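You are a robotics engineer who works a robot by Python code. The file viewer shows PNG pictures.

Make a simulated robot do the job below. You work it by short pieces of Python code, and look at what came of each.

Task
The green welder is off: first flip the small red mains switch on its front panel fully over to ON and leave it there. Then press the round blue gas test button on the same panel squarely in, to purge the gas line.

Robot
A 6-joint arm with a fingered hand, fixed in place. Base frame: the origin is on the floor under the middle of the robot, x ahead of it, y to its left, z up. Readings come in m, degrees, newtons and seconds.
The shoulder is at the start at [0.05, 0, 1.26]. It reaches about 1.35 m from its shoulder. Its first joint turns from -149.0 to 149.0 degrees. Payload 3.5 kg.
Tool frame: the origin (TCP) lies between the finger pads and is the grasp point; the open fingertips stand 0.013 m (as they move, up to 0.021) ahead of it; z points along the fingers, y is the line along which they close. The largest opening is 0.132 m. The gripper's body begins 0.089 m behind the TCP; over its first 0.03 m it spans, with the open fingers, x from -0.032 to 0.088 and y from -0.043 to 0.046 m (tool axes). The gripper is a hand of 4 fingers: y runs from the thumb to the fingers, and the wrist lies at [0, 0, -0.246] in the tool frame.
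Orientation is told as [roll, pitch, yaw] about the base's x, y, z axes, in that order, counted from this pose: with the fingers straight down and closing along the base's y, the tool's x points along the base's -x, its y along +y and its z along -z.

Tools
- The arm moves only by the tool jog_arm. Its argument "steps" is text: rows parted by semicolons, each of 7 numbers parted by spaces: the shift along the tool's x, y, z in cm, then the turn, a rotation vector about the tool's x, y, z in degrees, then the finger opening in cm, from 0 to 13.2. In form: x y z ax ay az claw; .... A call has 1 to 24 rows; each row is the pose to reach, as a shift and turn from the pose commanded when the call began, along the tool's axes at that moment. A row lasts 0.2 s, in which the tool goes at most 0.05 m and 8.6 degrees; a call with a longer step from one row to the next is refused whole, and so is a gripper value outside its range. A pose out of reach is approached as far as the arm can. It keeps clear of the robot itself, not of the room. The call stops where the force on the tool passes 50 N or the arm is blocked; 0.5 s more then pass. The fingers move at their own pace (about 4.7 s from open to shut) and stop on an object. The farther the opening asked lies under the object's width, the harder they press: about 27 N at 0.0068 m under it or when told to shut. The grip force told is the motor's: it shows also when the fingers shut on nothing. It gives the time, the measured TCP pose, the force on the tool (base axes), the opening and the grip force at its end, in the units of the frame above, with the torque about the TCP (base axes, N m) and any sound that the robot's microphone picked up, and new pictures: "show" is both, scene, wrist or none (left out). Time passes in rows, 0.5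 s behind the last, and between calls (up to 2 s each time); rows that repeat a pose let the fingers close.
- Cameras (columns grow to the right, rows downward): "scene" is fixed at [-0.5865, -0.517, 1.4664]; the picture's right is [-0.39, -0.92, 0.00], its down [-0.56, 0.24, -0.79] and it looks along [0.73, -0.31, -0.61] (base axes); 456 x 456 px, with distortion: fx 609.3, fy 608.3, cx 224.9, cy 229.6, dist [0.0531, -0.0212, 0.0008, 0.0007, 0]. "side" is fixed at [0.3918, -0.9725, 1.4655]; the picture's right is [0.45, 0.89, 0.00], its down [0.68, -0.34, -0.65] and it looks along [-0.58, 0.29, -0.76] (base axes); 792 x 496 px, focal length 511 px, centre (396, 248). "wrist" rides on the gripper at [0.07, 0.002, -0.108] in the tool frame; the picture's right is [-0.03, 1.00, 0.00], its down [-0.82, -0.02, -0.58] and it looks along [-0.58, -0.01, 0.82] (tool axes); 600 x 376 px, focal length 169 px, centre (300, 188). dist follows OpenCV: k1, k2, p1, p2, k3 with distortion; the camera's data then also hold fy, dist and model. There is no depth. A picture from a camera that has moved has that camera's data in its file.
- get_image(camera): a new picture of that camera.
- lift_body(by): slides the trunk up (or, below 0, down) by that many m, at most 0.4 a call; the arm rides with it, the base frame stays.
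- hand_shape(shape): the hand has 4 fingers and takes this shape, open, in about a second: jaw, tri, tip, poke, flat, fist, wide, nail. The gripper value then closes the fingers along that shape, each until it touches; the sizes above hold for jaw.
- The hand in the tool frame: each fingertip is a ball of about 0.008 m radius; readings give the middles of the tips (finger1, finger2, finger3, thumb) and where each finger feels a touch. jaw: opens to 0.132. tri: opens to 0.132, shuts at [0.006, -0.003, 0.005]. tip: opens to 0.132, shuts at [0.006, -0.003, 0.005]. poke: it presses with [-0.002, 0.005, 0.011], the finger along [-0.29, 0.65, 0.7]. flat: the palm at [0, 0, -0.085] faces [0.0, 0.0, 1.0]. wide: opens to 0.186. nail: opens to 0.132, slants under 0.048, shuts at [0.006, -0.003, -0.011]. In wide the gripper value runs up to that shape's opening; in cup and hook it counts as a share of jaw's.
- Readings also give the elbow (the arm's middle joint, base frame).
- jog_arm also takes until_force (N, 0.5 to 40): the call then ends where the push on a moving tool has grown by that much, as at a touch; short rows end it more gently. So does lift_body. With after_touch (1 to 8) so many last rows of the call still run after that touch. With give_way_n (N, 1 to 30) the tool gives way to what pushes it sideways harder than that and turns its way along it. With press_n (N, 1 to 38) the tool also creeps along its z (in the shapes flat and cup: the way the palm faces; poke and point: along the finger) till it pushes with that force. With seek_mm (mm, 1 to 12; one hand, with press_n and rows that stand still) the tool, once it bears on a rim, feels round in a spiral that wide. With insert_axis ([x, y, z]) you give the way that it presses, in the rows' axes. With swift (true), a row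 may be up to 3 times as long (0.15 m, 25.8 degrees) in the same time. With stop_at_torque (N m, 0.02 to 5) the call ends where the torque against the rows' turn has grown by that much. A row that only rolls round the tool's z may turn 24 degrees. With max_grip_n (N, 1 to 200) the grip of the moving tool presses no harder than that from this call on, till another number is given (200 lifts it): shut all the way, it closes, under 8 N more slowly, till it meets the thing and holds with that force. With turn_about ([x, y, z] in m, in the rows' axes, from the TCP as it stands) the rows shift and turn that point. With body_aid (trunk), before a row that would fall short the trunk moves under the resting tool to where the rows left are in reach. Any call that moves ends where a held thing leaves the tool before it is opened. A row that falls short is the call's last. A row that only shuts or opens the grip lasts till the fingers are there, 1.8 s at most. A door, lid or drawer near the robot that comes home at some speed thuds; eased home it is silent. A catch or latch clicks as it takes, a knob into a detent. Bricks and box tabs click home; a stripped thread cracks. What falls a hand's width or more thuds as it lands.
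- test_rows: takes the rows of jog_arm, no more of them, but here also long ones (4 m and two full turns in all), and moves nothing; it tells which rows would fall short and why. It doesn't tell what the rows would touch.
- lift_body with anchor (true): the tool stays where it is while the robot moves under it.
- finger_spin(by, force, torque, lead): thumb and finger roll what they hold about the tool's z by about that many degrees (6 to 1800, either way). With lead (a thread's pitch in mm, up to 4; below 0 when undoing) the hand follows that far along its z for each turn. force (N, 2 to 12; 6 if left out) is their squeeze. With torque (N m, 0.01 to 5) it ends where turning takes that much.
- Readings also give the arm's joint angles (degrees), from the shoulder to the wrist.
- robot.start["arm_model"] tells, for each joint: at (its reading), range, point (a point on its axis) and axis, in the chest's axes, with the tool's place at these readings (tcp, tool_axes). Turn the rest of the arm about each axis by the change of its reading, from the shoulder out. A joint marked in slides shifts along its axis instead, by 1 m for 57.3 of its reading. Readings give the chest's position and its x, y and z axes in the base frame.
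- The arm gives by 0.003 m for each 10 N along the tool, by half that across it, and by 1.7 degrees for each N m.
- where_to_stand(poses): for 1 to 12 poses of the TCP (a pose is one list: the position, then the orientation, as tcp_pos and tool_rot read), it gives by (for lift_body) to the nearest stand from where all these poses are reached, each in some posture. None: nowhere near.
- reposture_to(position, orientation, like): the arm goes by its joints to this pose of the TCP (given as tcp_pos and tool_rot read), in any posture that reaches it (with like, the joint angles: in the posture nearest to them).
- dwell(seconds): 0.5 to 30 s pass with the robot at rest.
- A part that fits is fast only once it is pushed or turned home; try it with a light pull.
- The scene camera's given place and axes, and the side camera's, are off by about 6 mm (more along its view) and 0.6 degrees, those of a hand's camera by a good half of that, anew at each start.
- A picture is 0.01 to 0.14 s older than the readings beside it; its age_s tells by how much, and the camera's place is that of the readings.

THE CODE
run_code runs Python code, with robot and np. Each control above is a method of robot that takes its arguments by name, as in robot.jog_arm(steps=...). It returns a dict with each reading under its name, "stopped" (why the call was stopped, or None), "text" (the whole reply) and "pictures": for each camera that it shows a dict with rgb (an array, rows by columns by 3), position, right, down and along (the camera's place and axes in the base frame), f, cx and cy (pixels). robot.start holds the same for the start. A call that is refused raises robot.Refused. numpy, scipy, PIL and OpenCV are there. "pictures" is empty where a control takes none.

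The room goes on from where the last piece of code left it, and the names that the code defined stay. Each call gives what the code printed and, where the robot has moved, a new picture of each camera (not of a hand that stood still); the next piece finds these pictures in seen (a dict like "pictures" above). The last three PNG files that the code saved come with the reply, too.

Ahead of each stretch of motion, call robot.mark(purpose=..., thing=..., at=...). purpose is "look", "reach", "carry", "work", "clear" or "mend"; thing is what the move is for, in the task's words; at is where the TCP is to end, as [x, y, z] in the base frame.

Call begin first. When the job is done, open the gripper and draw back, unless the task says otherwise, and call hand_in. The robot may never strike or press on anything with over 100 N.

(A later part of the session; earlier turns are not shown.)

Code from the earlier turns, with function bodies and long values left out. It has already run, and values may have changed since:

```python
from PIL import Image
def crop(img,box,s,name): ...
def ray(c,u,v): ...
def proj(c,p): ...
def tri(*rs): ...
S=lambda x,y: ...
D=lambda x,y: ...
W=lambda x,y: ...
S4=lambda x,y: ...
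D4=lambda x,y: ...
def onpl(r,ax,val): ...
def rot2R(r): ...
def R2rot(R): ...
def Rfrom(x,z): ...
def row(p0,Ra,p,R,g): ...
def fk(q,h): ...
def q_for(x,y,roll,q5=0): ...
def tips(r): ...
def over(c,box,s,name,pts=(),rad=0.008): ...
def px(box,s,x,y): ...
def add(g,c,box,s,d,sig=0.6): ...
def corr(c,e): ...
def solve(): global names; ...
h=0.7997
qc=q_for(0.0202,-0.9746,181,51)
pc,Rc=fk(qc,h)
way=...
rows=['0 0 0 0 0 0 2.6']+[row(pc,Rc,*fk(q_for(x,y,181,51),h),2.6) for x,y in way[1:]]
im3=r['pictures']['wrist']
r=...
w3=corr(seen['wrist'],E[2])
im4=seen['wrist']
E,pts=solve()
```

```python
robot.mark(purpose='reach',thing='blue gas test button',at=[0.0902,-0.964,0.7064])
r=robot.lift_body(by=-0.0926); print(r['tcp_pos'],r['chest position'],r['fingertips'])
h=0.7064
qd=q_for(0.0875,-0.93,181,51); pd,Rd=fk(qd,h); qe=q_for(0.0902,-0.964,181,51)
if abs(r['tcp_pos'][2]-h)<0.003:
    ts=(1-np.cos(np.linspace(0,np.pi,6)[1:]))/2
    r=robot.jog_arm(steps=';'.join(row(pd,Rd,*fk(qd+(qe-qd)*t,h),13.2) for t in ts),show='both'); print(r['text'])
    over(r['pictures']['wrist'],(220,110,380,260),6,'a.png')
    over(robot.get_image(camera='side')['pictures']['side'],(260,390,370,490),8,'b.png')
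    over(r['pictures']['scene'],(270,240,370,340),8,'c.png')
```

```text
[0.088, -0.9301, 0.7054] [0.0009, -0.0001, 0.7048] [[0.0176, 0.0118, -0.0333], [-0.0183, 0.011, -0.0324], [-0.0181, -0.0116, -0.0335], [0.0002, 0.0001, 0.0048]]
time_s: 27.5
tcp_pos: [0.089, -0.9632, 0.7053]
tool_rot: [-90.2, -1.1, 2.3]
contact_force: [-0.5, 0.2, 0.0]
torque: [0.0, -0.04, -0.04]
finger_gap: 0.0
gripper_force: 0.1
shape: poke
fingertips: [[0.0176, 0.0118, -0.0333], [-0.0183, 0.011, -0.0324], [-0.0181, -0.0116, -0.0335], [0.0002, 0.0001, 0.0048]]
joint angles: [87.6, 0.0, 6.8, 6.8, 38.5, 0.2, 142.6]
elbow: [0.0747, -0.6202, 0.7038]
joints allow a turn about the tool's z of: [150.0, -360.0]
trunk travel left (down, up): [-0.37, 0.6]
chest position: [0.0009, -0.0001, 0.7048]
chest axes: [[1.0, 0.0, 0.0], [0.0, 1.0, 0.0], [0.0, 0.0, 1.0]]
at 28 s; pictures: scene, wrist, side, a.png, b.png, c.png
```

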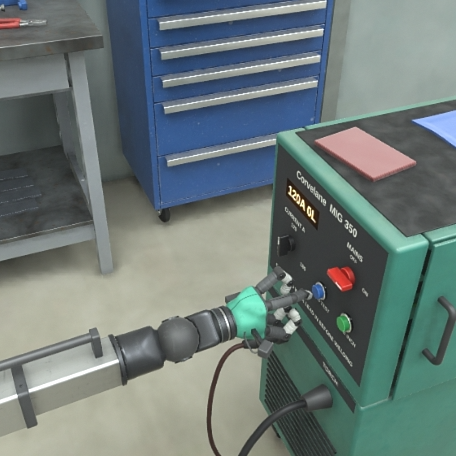

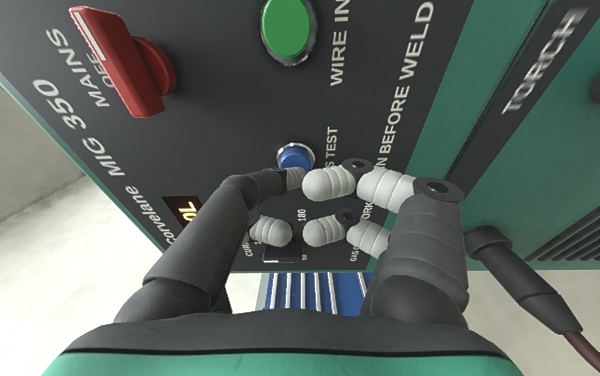

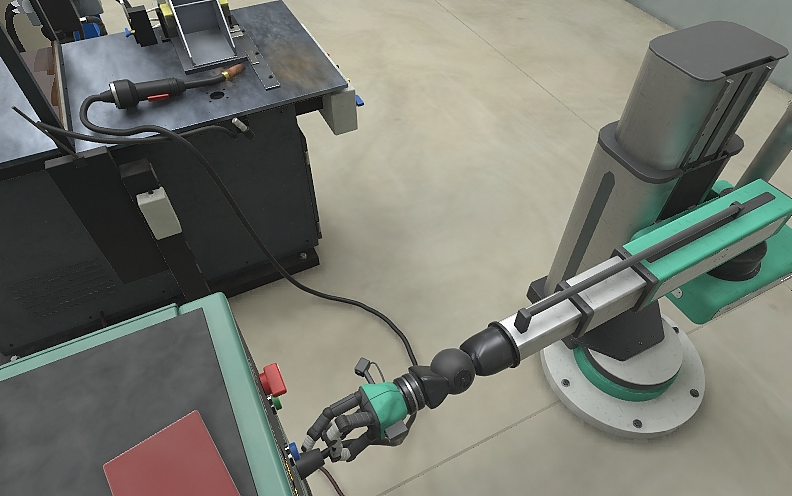

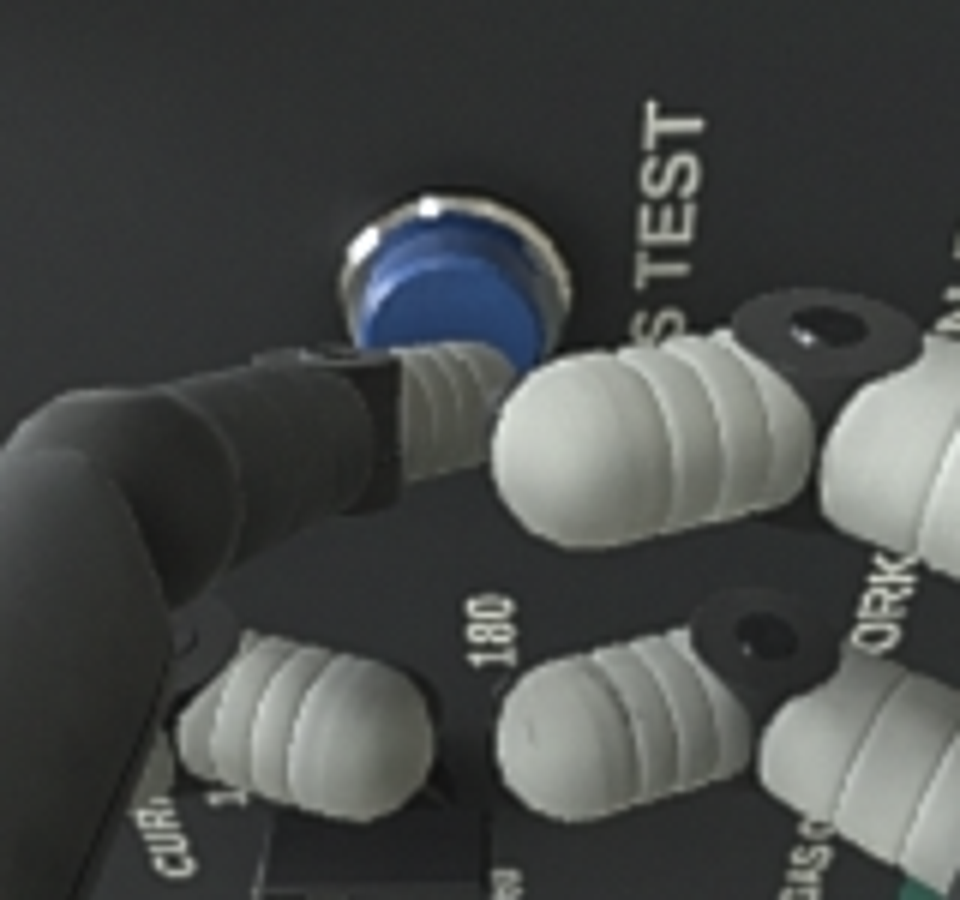

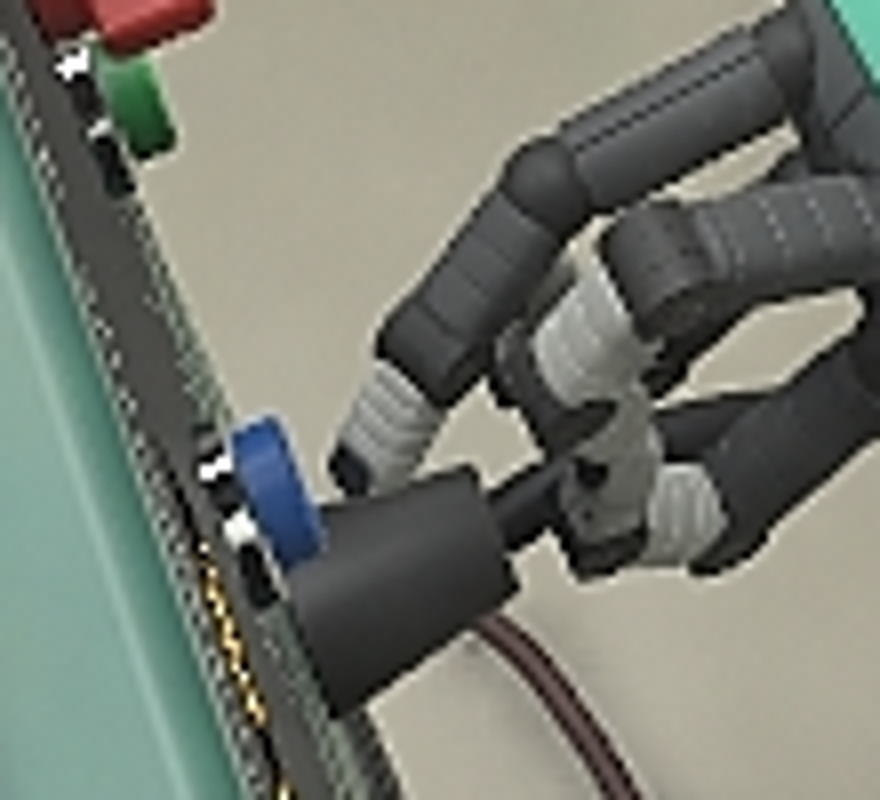

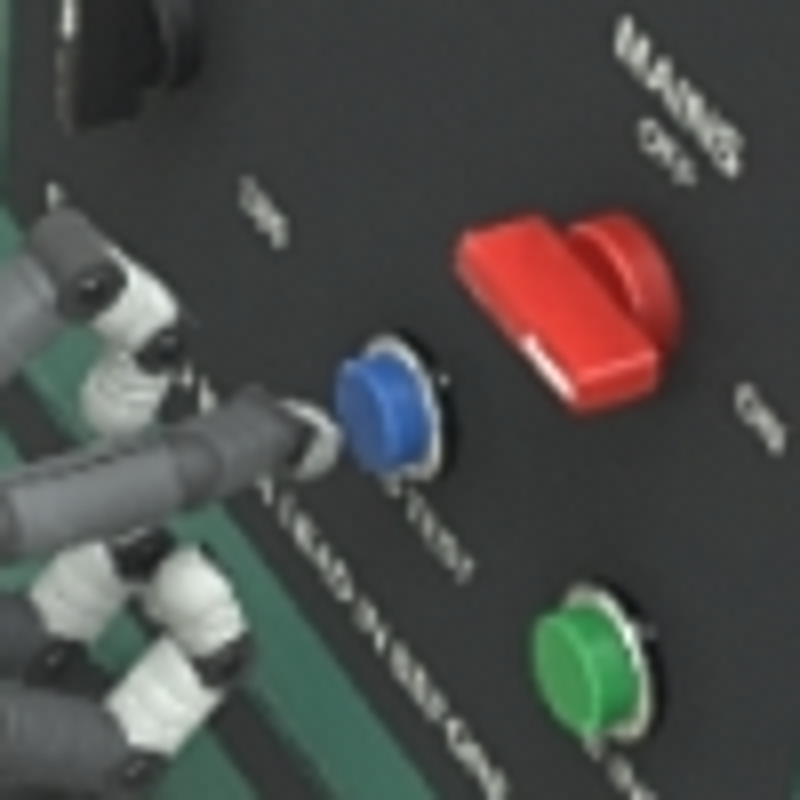

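```python
robot.mark(purpose='work',thing='blue gas test button',at=[0.0902,-0.978,0.7064])
pe,Re=fk(qe,h)
ds=[3,6,8]+list(np.arange(9.2,21,1.2))
r=robot.jog_arm(steps=';'.join(row(pe,Re,*fk(q_for(0.0902,-0.964-d/1000,181,51),h),13.2) for d in ds),until_force=10,show='both'); print(r['text'])
over(r['pictures']['wrist'],(220,110,380,260),6,'a.png')
over(robot.get_image(camera='side')['pictures']['side'],(260,390,370,490),8,'b.png')
over(r['pictures']['scene'],(270,160,390,340),6,'c.png')
```

```text
time_s: 29.7
tcp_pos: [0.0889, -0.972, 0.7056]
tool_rot: [-90.0, -0.9, 2.3]
contact_force: [0.6, 3.5, 0.8]
torque: [-0.01, -0.02, 0.04]
finger_gap: 0.0
gripper_force: 0.1
shape: poke
fingertips: [[0.0176, 0.0118, -0.0333], [-0.0183, 0.011, -0.0324], [-0.0181, -0.0116, -0.0335], [0.0, 0.0006, 0.0065]]
touch: [-, -, -, [0.0007, 0.0014, 0.0162]]
joint angles: [87.6, 0.0, 7.1, 7.1, 39.5, 0.1, 141.5]
elbow: [0.0752, -0.6293, 0.7068]
joints allow a turn about the tool's z of: [150.0, -360.0]
trunk travel left (down, up): [-0.37, 0.6]
chest position: [0.0009, -0.0, 0.7048]
chest axes: [[1.0, 0.0, 0.0], [0.0, 1.0, -0.0002], [0.0, 0.0002, 1.0]]
heard: click
stopped in row 8: the force on the tool changed by as much as was asked; the commanded pose now lies on the row's line, as far along as the tool got
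at 30 s; pictures: scene, wrist, side, a.png, b.png, c.png
```

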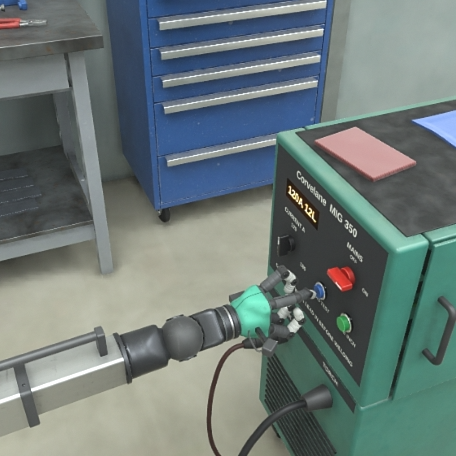

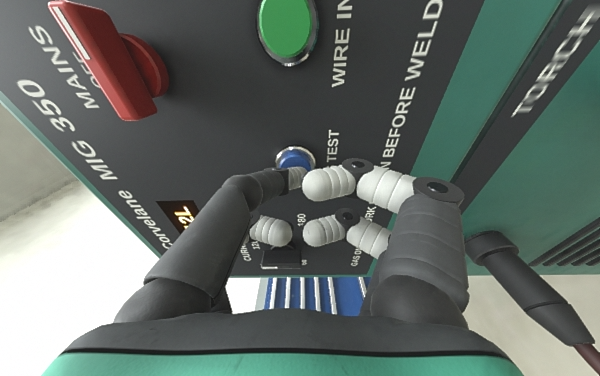

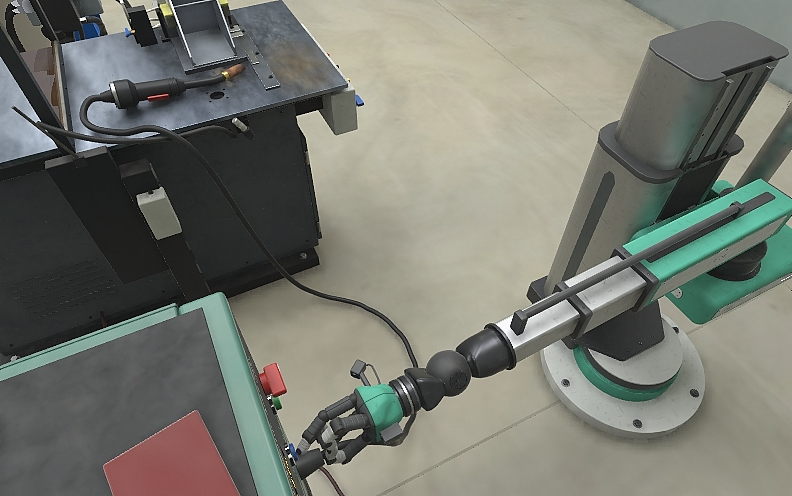

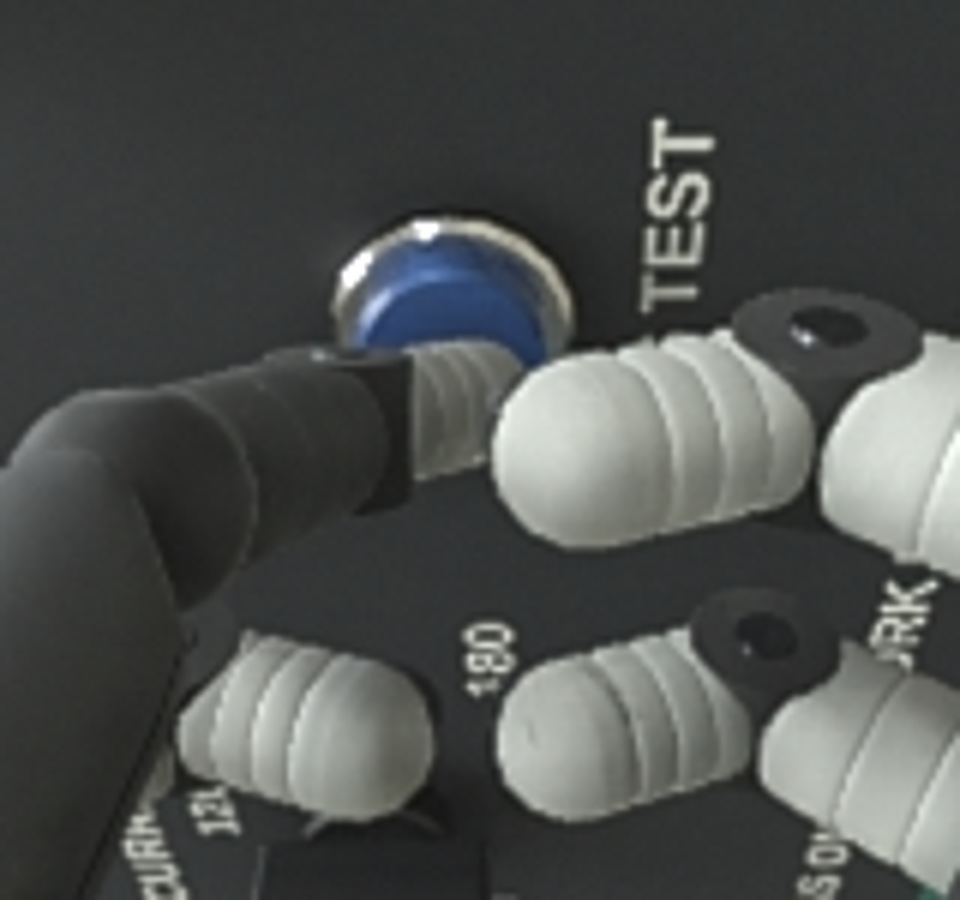

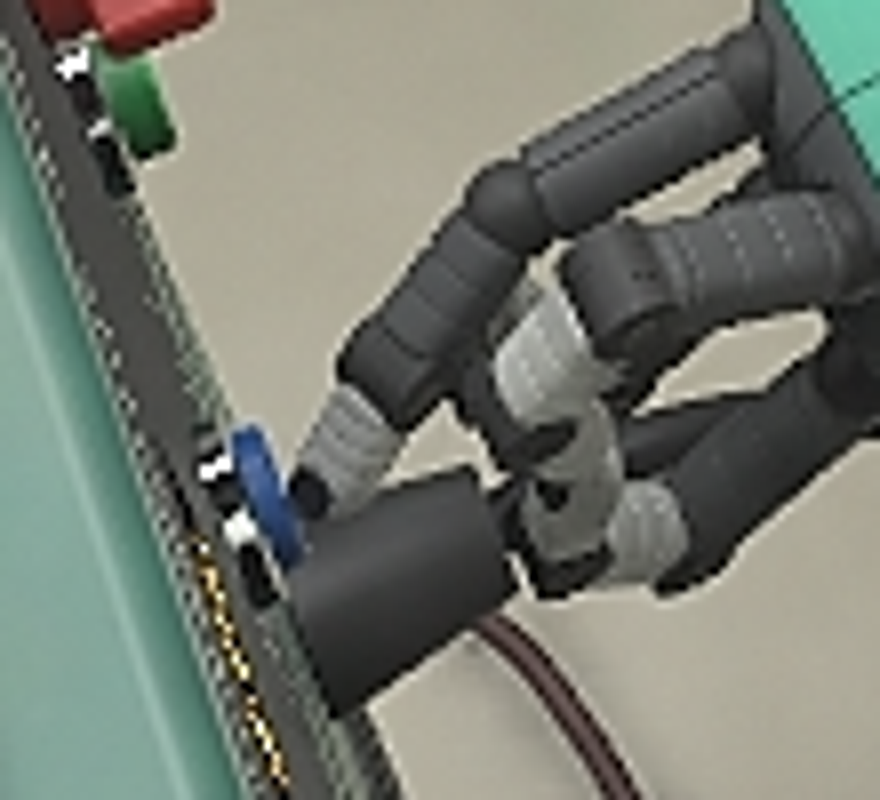

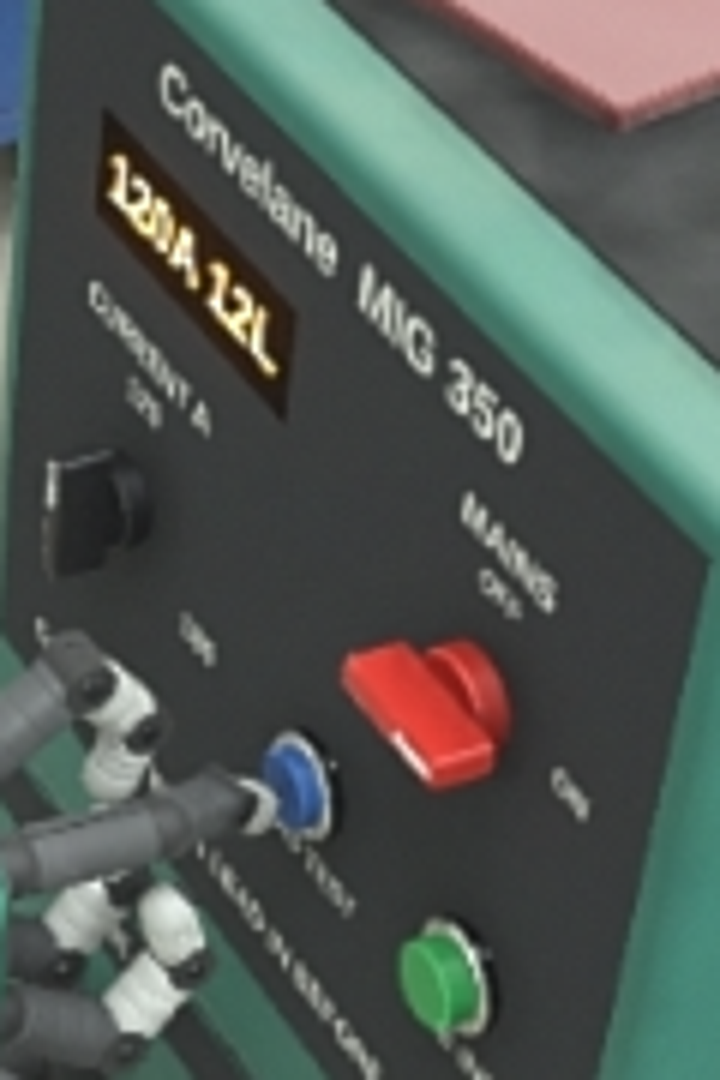

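```python
r=robot.dwell(seconds=1.5); print(r['text'])
over(robot.get_image(camera='scene')['pictures']['scene'],(270,160,390,340),4,'b.png')
robot.mark(purpose='clear',thing='blue gas test button',at=[0.0885,-0.85,0.7064])
pf,Rf=fk(q_for(0.0902,-0.9735,181,51),h)
ys=[-0.968,-0.955,-0.935,-0.91,-0.885,-0.866,-0.854,-0.85]
r=robot.jog_arm(steps=';'.join(row(pf,Rf,*fk(q_for(0.0902,y,181,51),h),13.2) for y in ys)); print(r['text'])
r=robot.hand_shape(shape='jaw'); print(r['text'])
over(robot.get_image(camera='scene')['pictures']['scene'],(270,160,390,340),6,'c.png')
```

```text
time_s: 31.2
tcp_pos: [0.0887, -0.9722, 0.7055]
tool_rot: [-90.0, -0.9, 2.3]
contact_force: [-0.5, 2.3, -1.2]
mean force: [0.07, 2.81, 0.1]
torque: [-0.02, 0.02, 0.01]
finger_gap: 0.0
gripper_force: 0.1
shape: poke
fingertips: [[0.0176, 0.0118, -0.0333], [-0.0183, 0.011, -0.0324], [-0.0181, -0.0116, -0.0335], [-0.0002, 0.0007, 0.005]]
touch: [-, -, -, [0.0006, 0.0008, 0.0153]]
joint angles: [87.6, 0.0, 7.1, 7.1, 39.5, 0.1, 141.4]
elbow: [0.0752, -0.6293, 0.7068]
trunk travel left (down, up): [-0.37, 0.6]
chest position: [0.0009, -0.0, 0.7048]
chest axes: [[1.0, 0.0, 0.0], [0.0, 1.0, -0.0001], [0.0, 0.0001, 1.0]]
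time_s: 33.1
tcp_pos: [0.0916, -0.849, 0.7054]
tool_rot: [-90.1, -1.0, 2.5]
contact_force: [0.7, 0.4, -1.2]
torque: [-0.01, 0.01, 0.0]
finger_gap: 0.0
gripper_force: 0.0
shape: poke
fingertips: [[0.0176, 0.0118, -0.0333], [-0.0183, 0.011, -0.0324], [-0.0181, -0.0116, -0.0335], [0.0001, 0.0001, 0.0047]]
joint angles: [87.2, 0.0, 3.6, 3.6, 42.6, 0.2, 138.4]
elbow: [0.0733, -0.5048, 0.7053]
joints allow a turn about the tool's z of: [150.0, -360.0]
trunk travel left (down, up): [-0.37, 0.6]
chest position: [0.0009, -0.0001, 0.7048]
chest axes: [[1.0, 0.0, 0.0], [0.0, 1.0, 0.0], [0.0, 0.0, 1.0]]
time_s: 34.0
tcp_pos: [0.0917, -0.8493, 0.7054]
tool_rot: [-90.1, -1.0, 2.7]
contact_force: [-0.1, 0.5, 0.2]
torque: [0.04, -0.01, 0.01]
finger_gap: 0.1274
gripper_force: 0.0
shape: jaw
fingertips: [[0.0175, 0.0699, 0.0058], [-0.0177, 0.0705, 0.0056], [-0.0184, -0.0702, 0.0068], [0.0165, -0.0724, 0.0058]]
joint angles: [87.2, 0.0, 3.6, 3.6, 42.6, 0.2, 138.4]
elbow: [0.0723, -0.5051, 0.7052]
trunk travel left (down, up): [-0.37, 0.6]
chest position: [0.0009, -0.0001, 0.7048]
chest axes: [[1.0, 0.0, 0.0], [0.0, 1.0, 0.0], [0.0, 0.0, 1.0]]
at 34 s; pictures: scene, wrist, side, b.png, c.png
```

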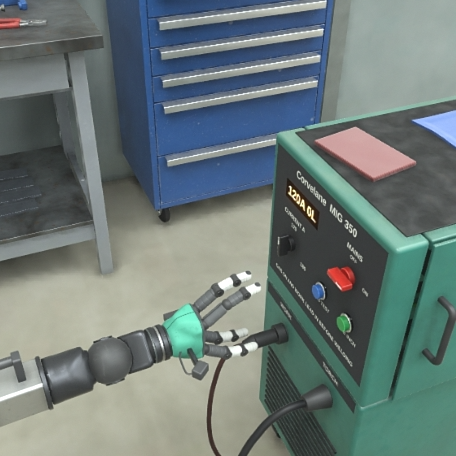

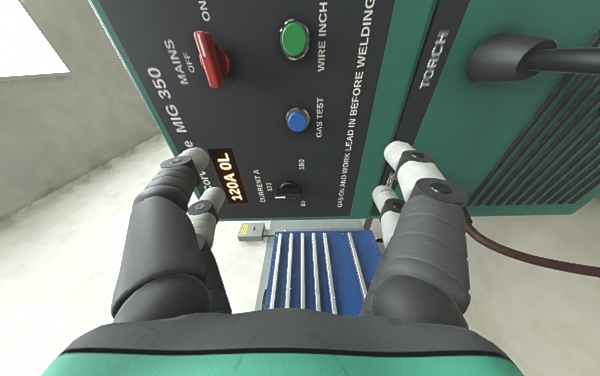

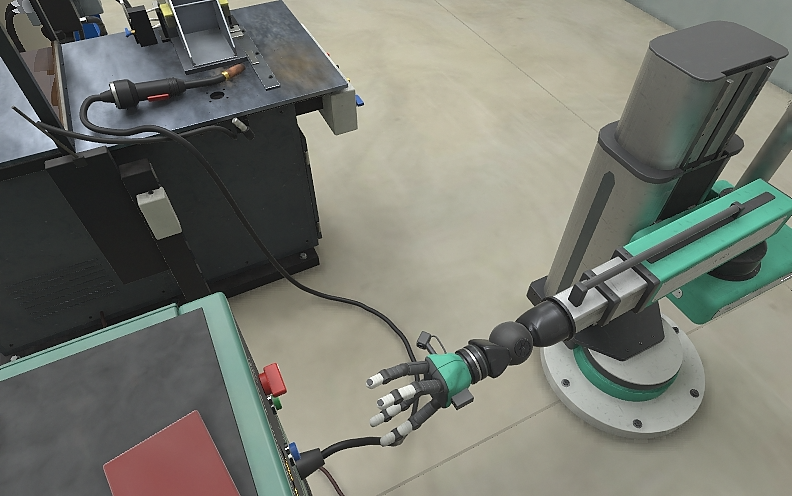

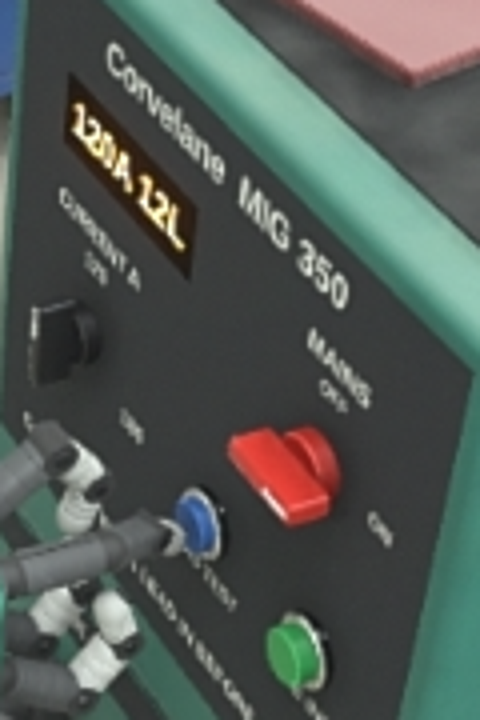

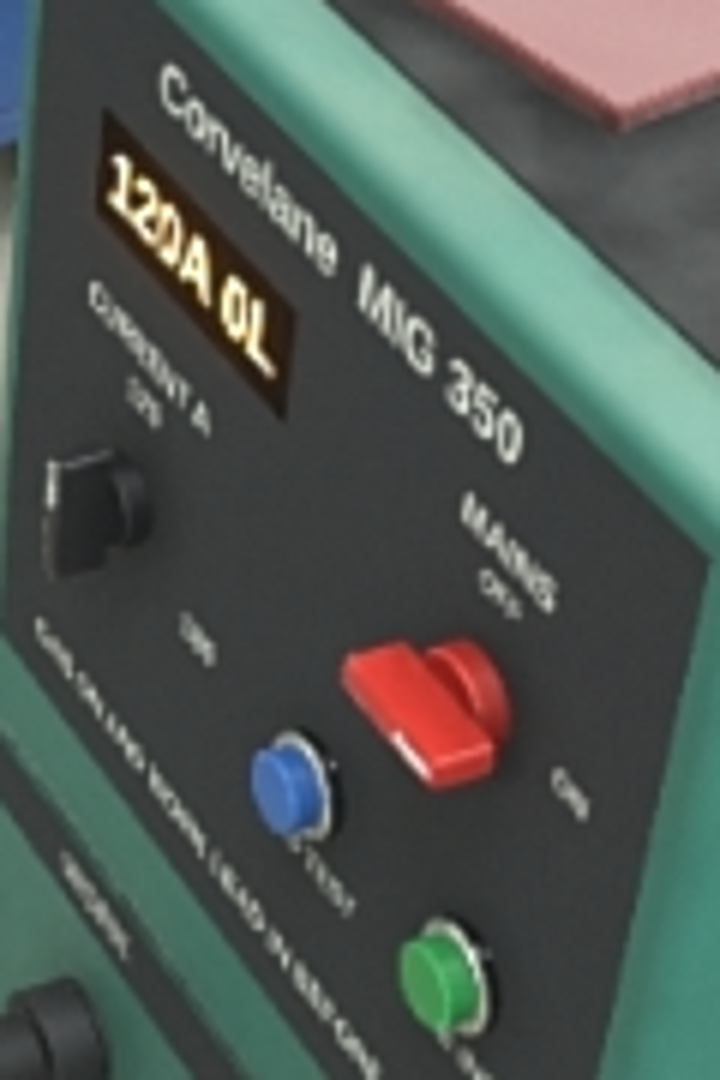

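Request:
hand_in()

```text
Handed in.
```

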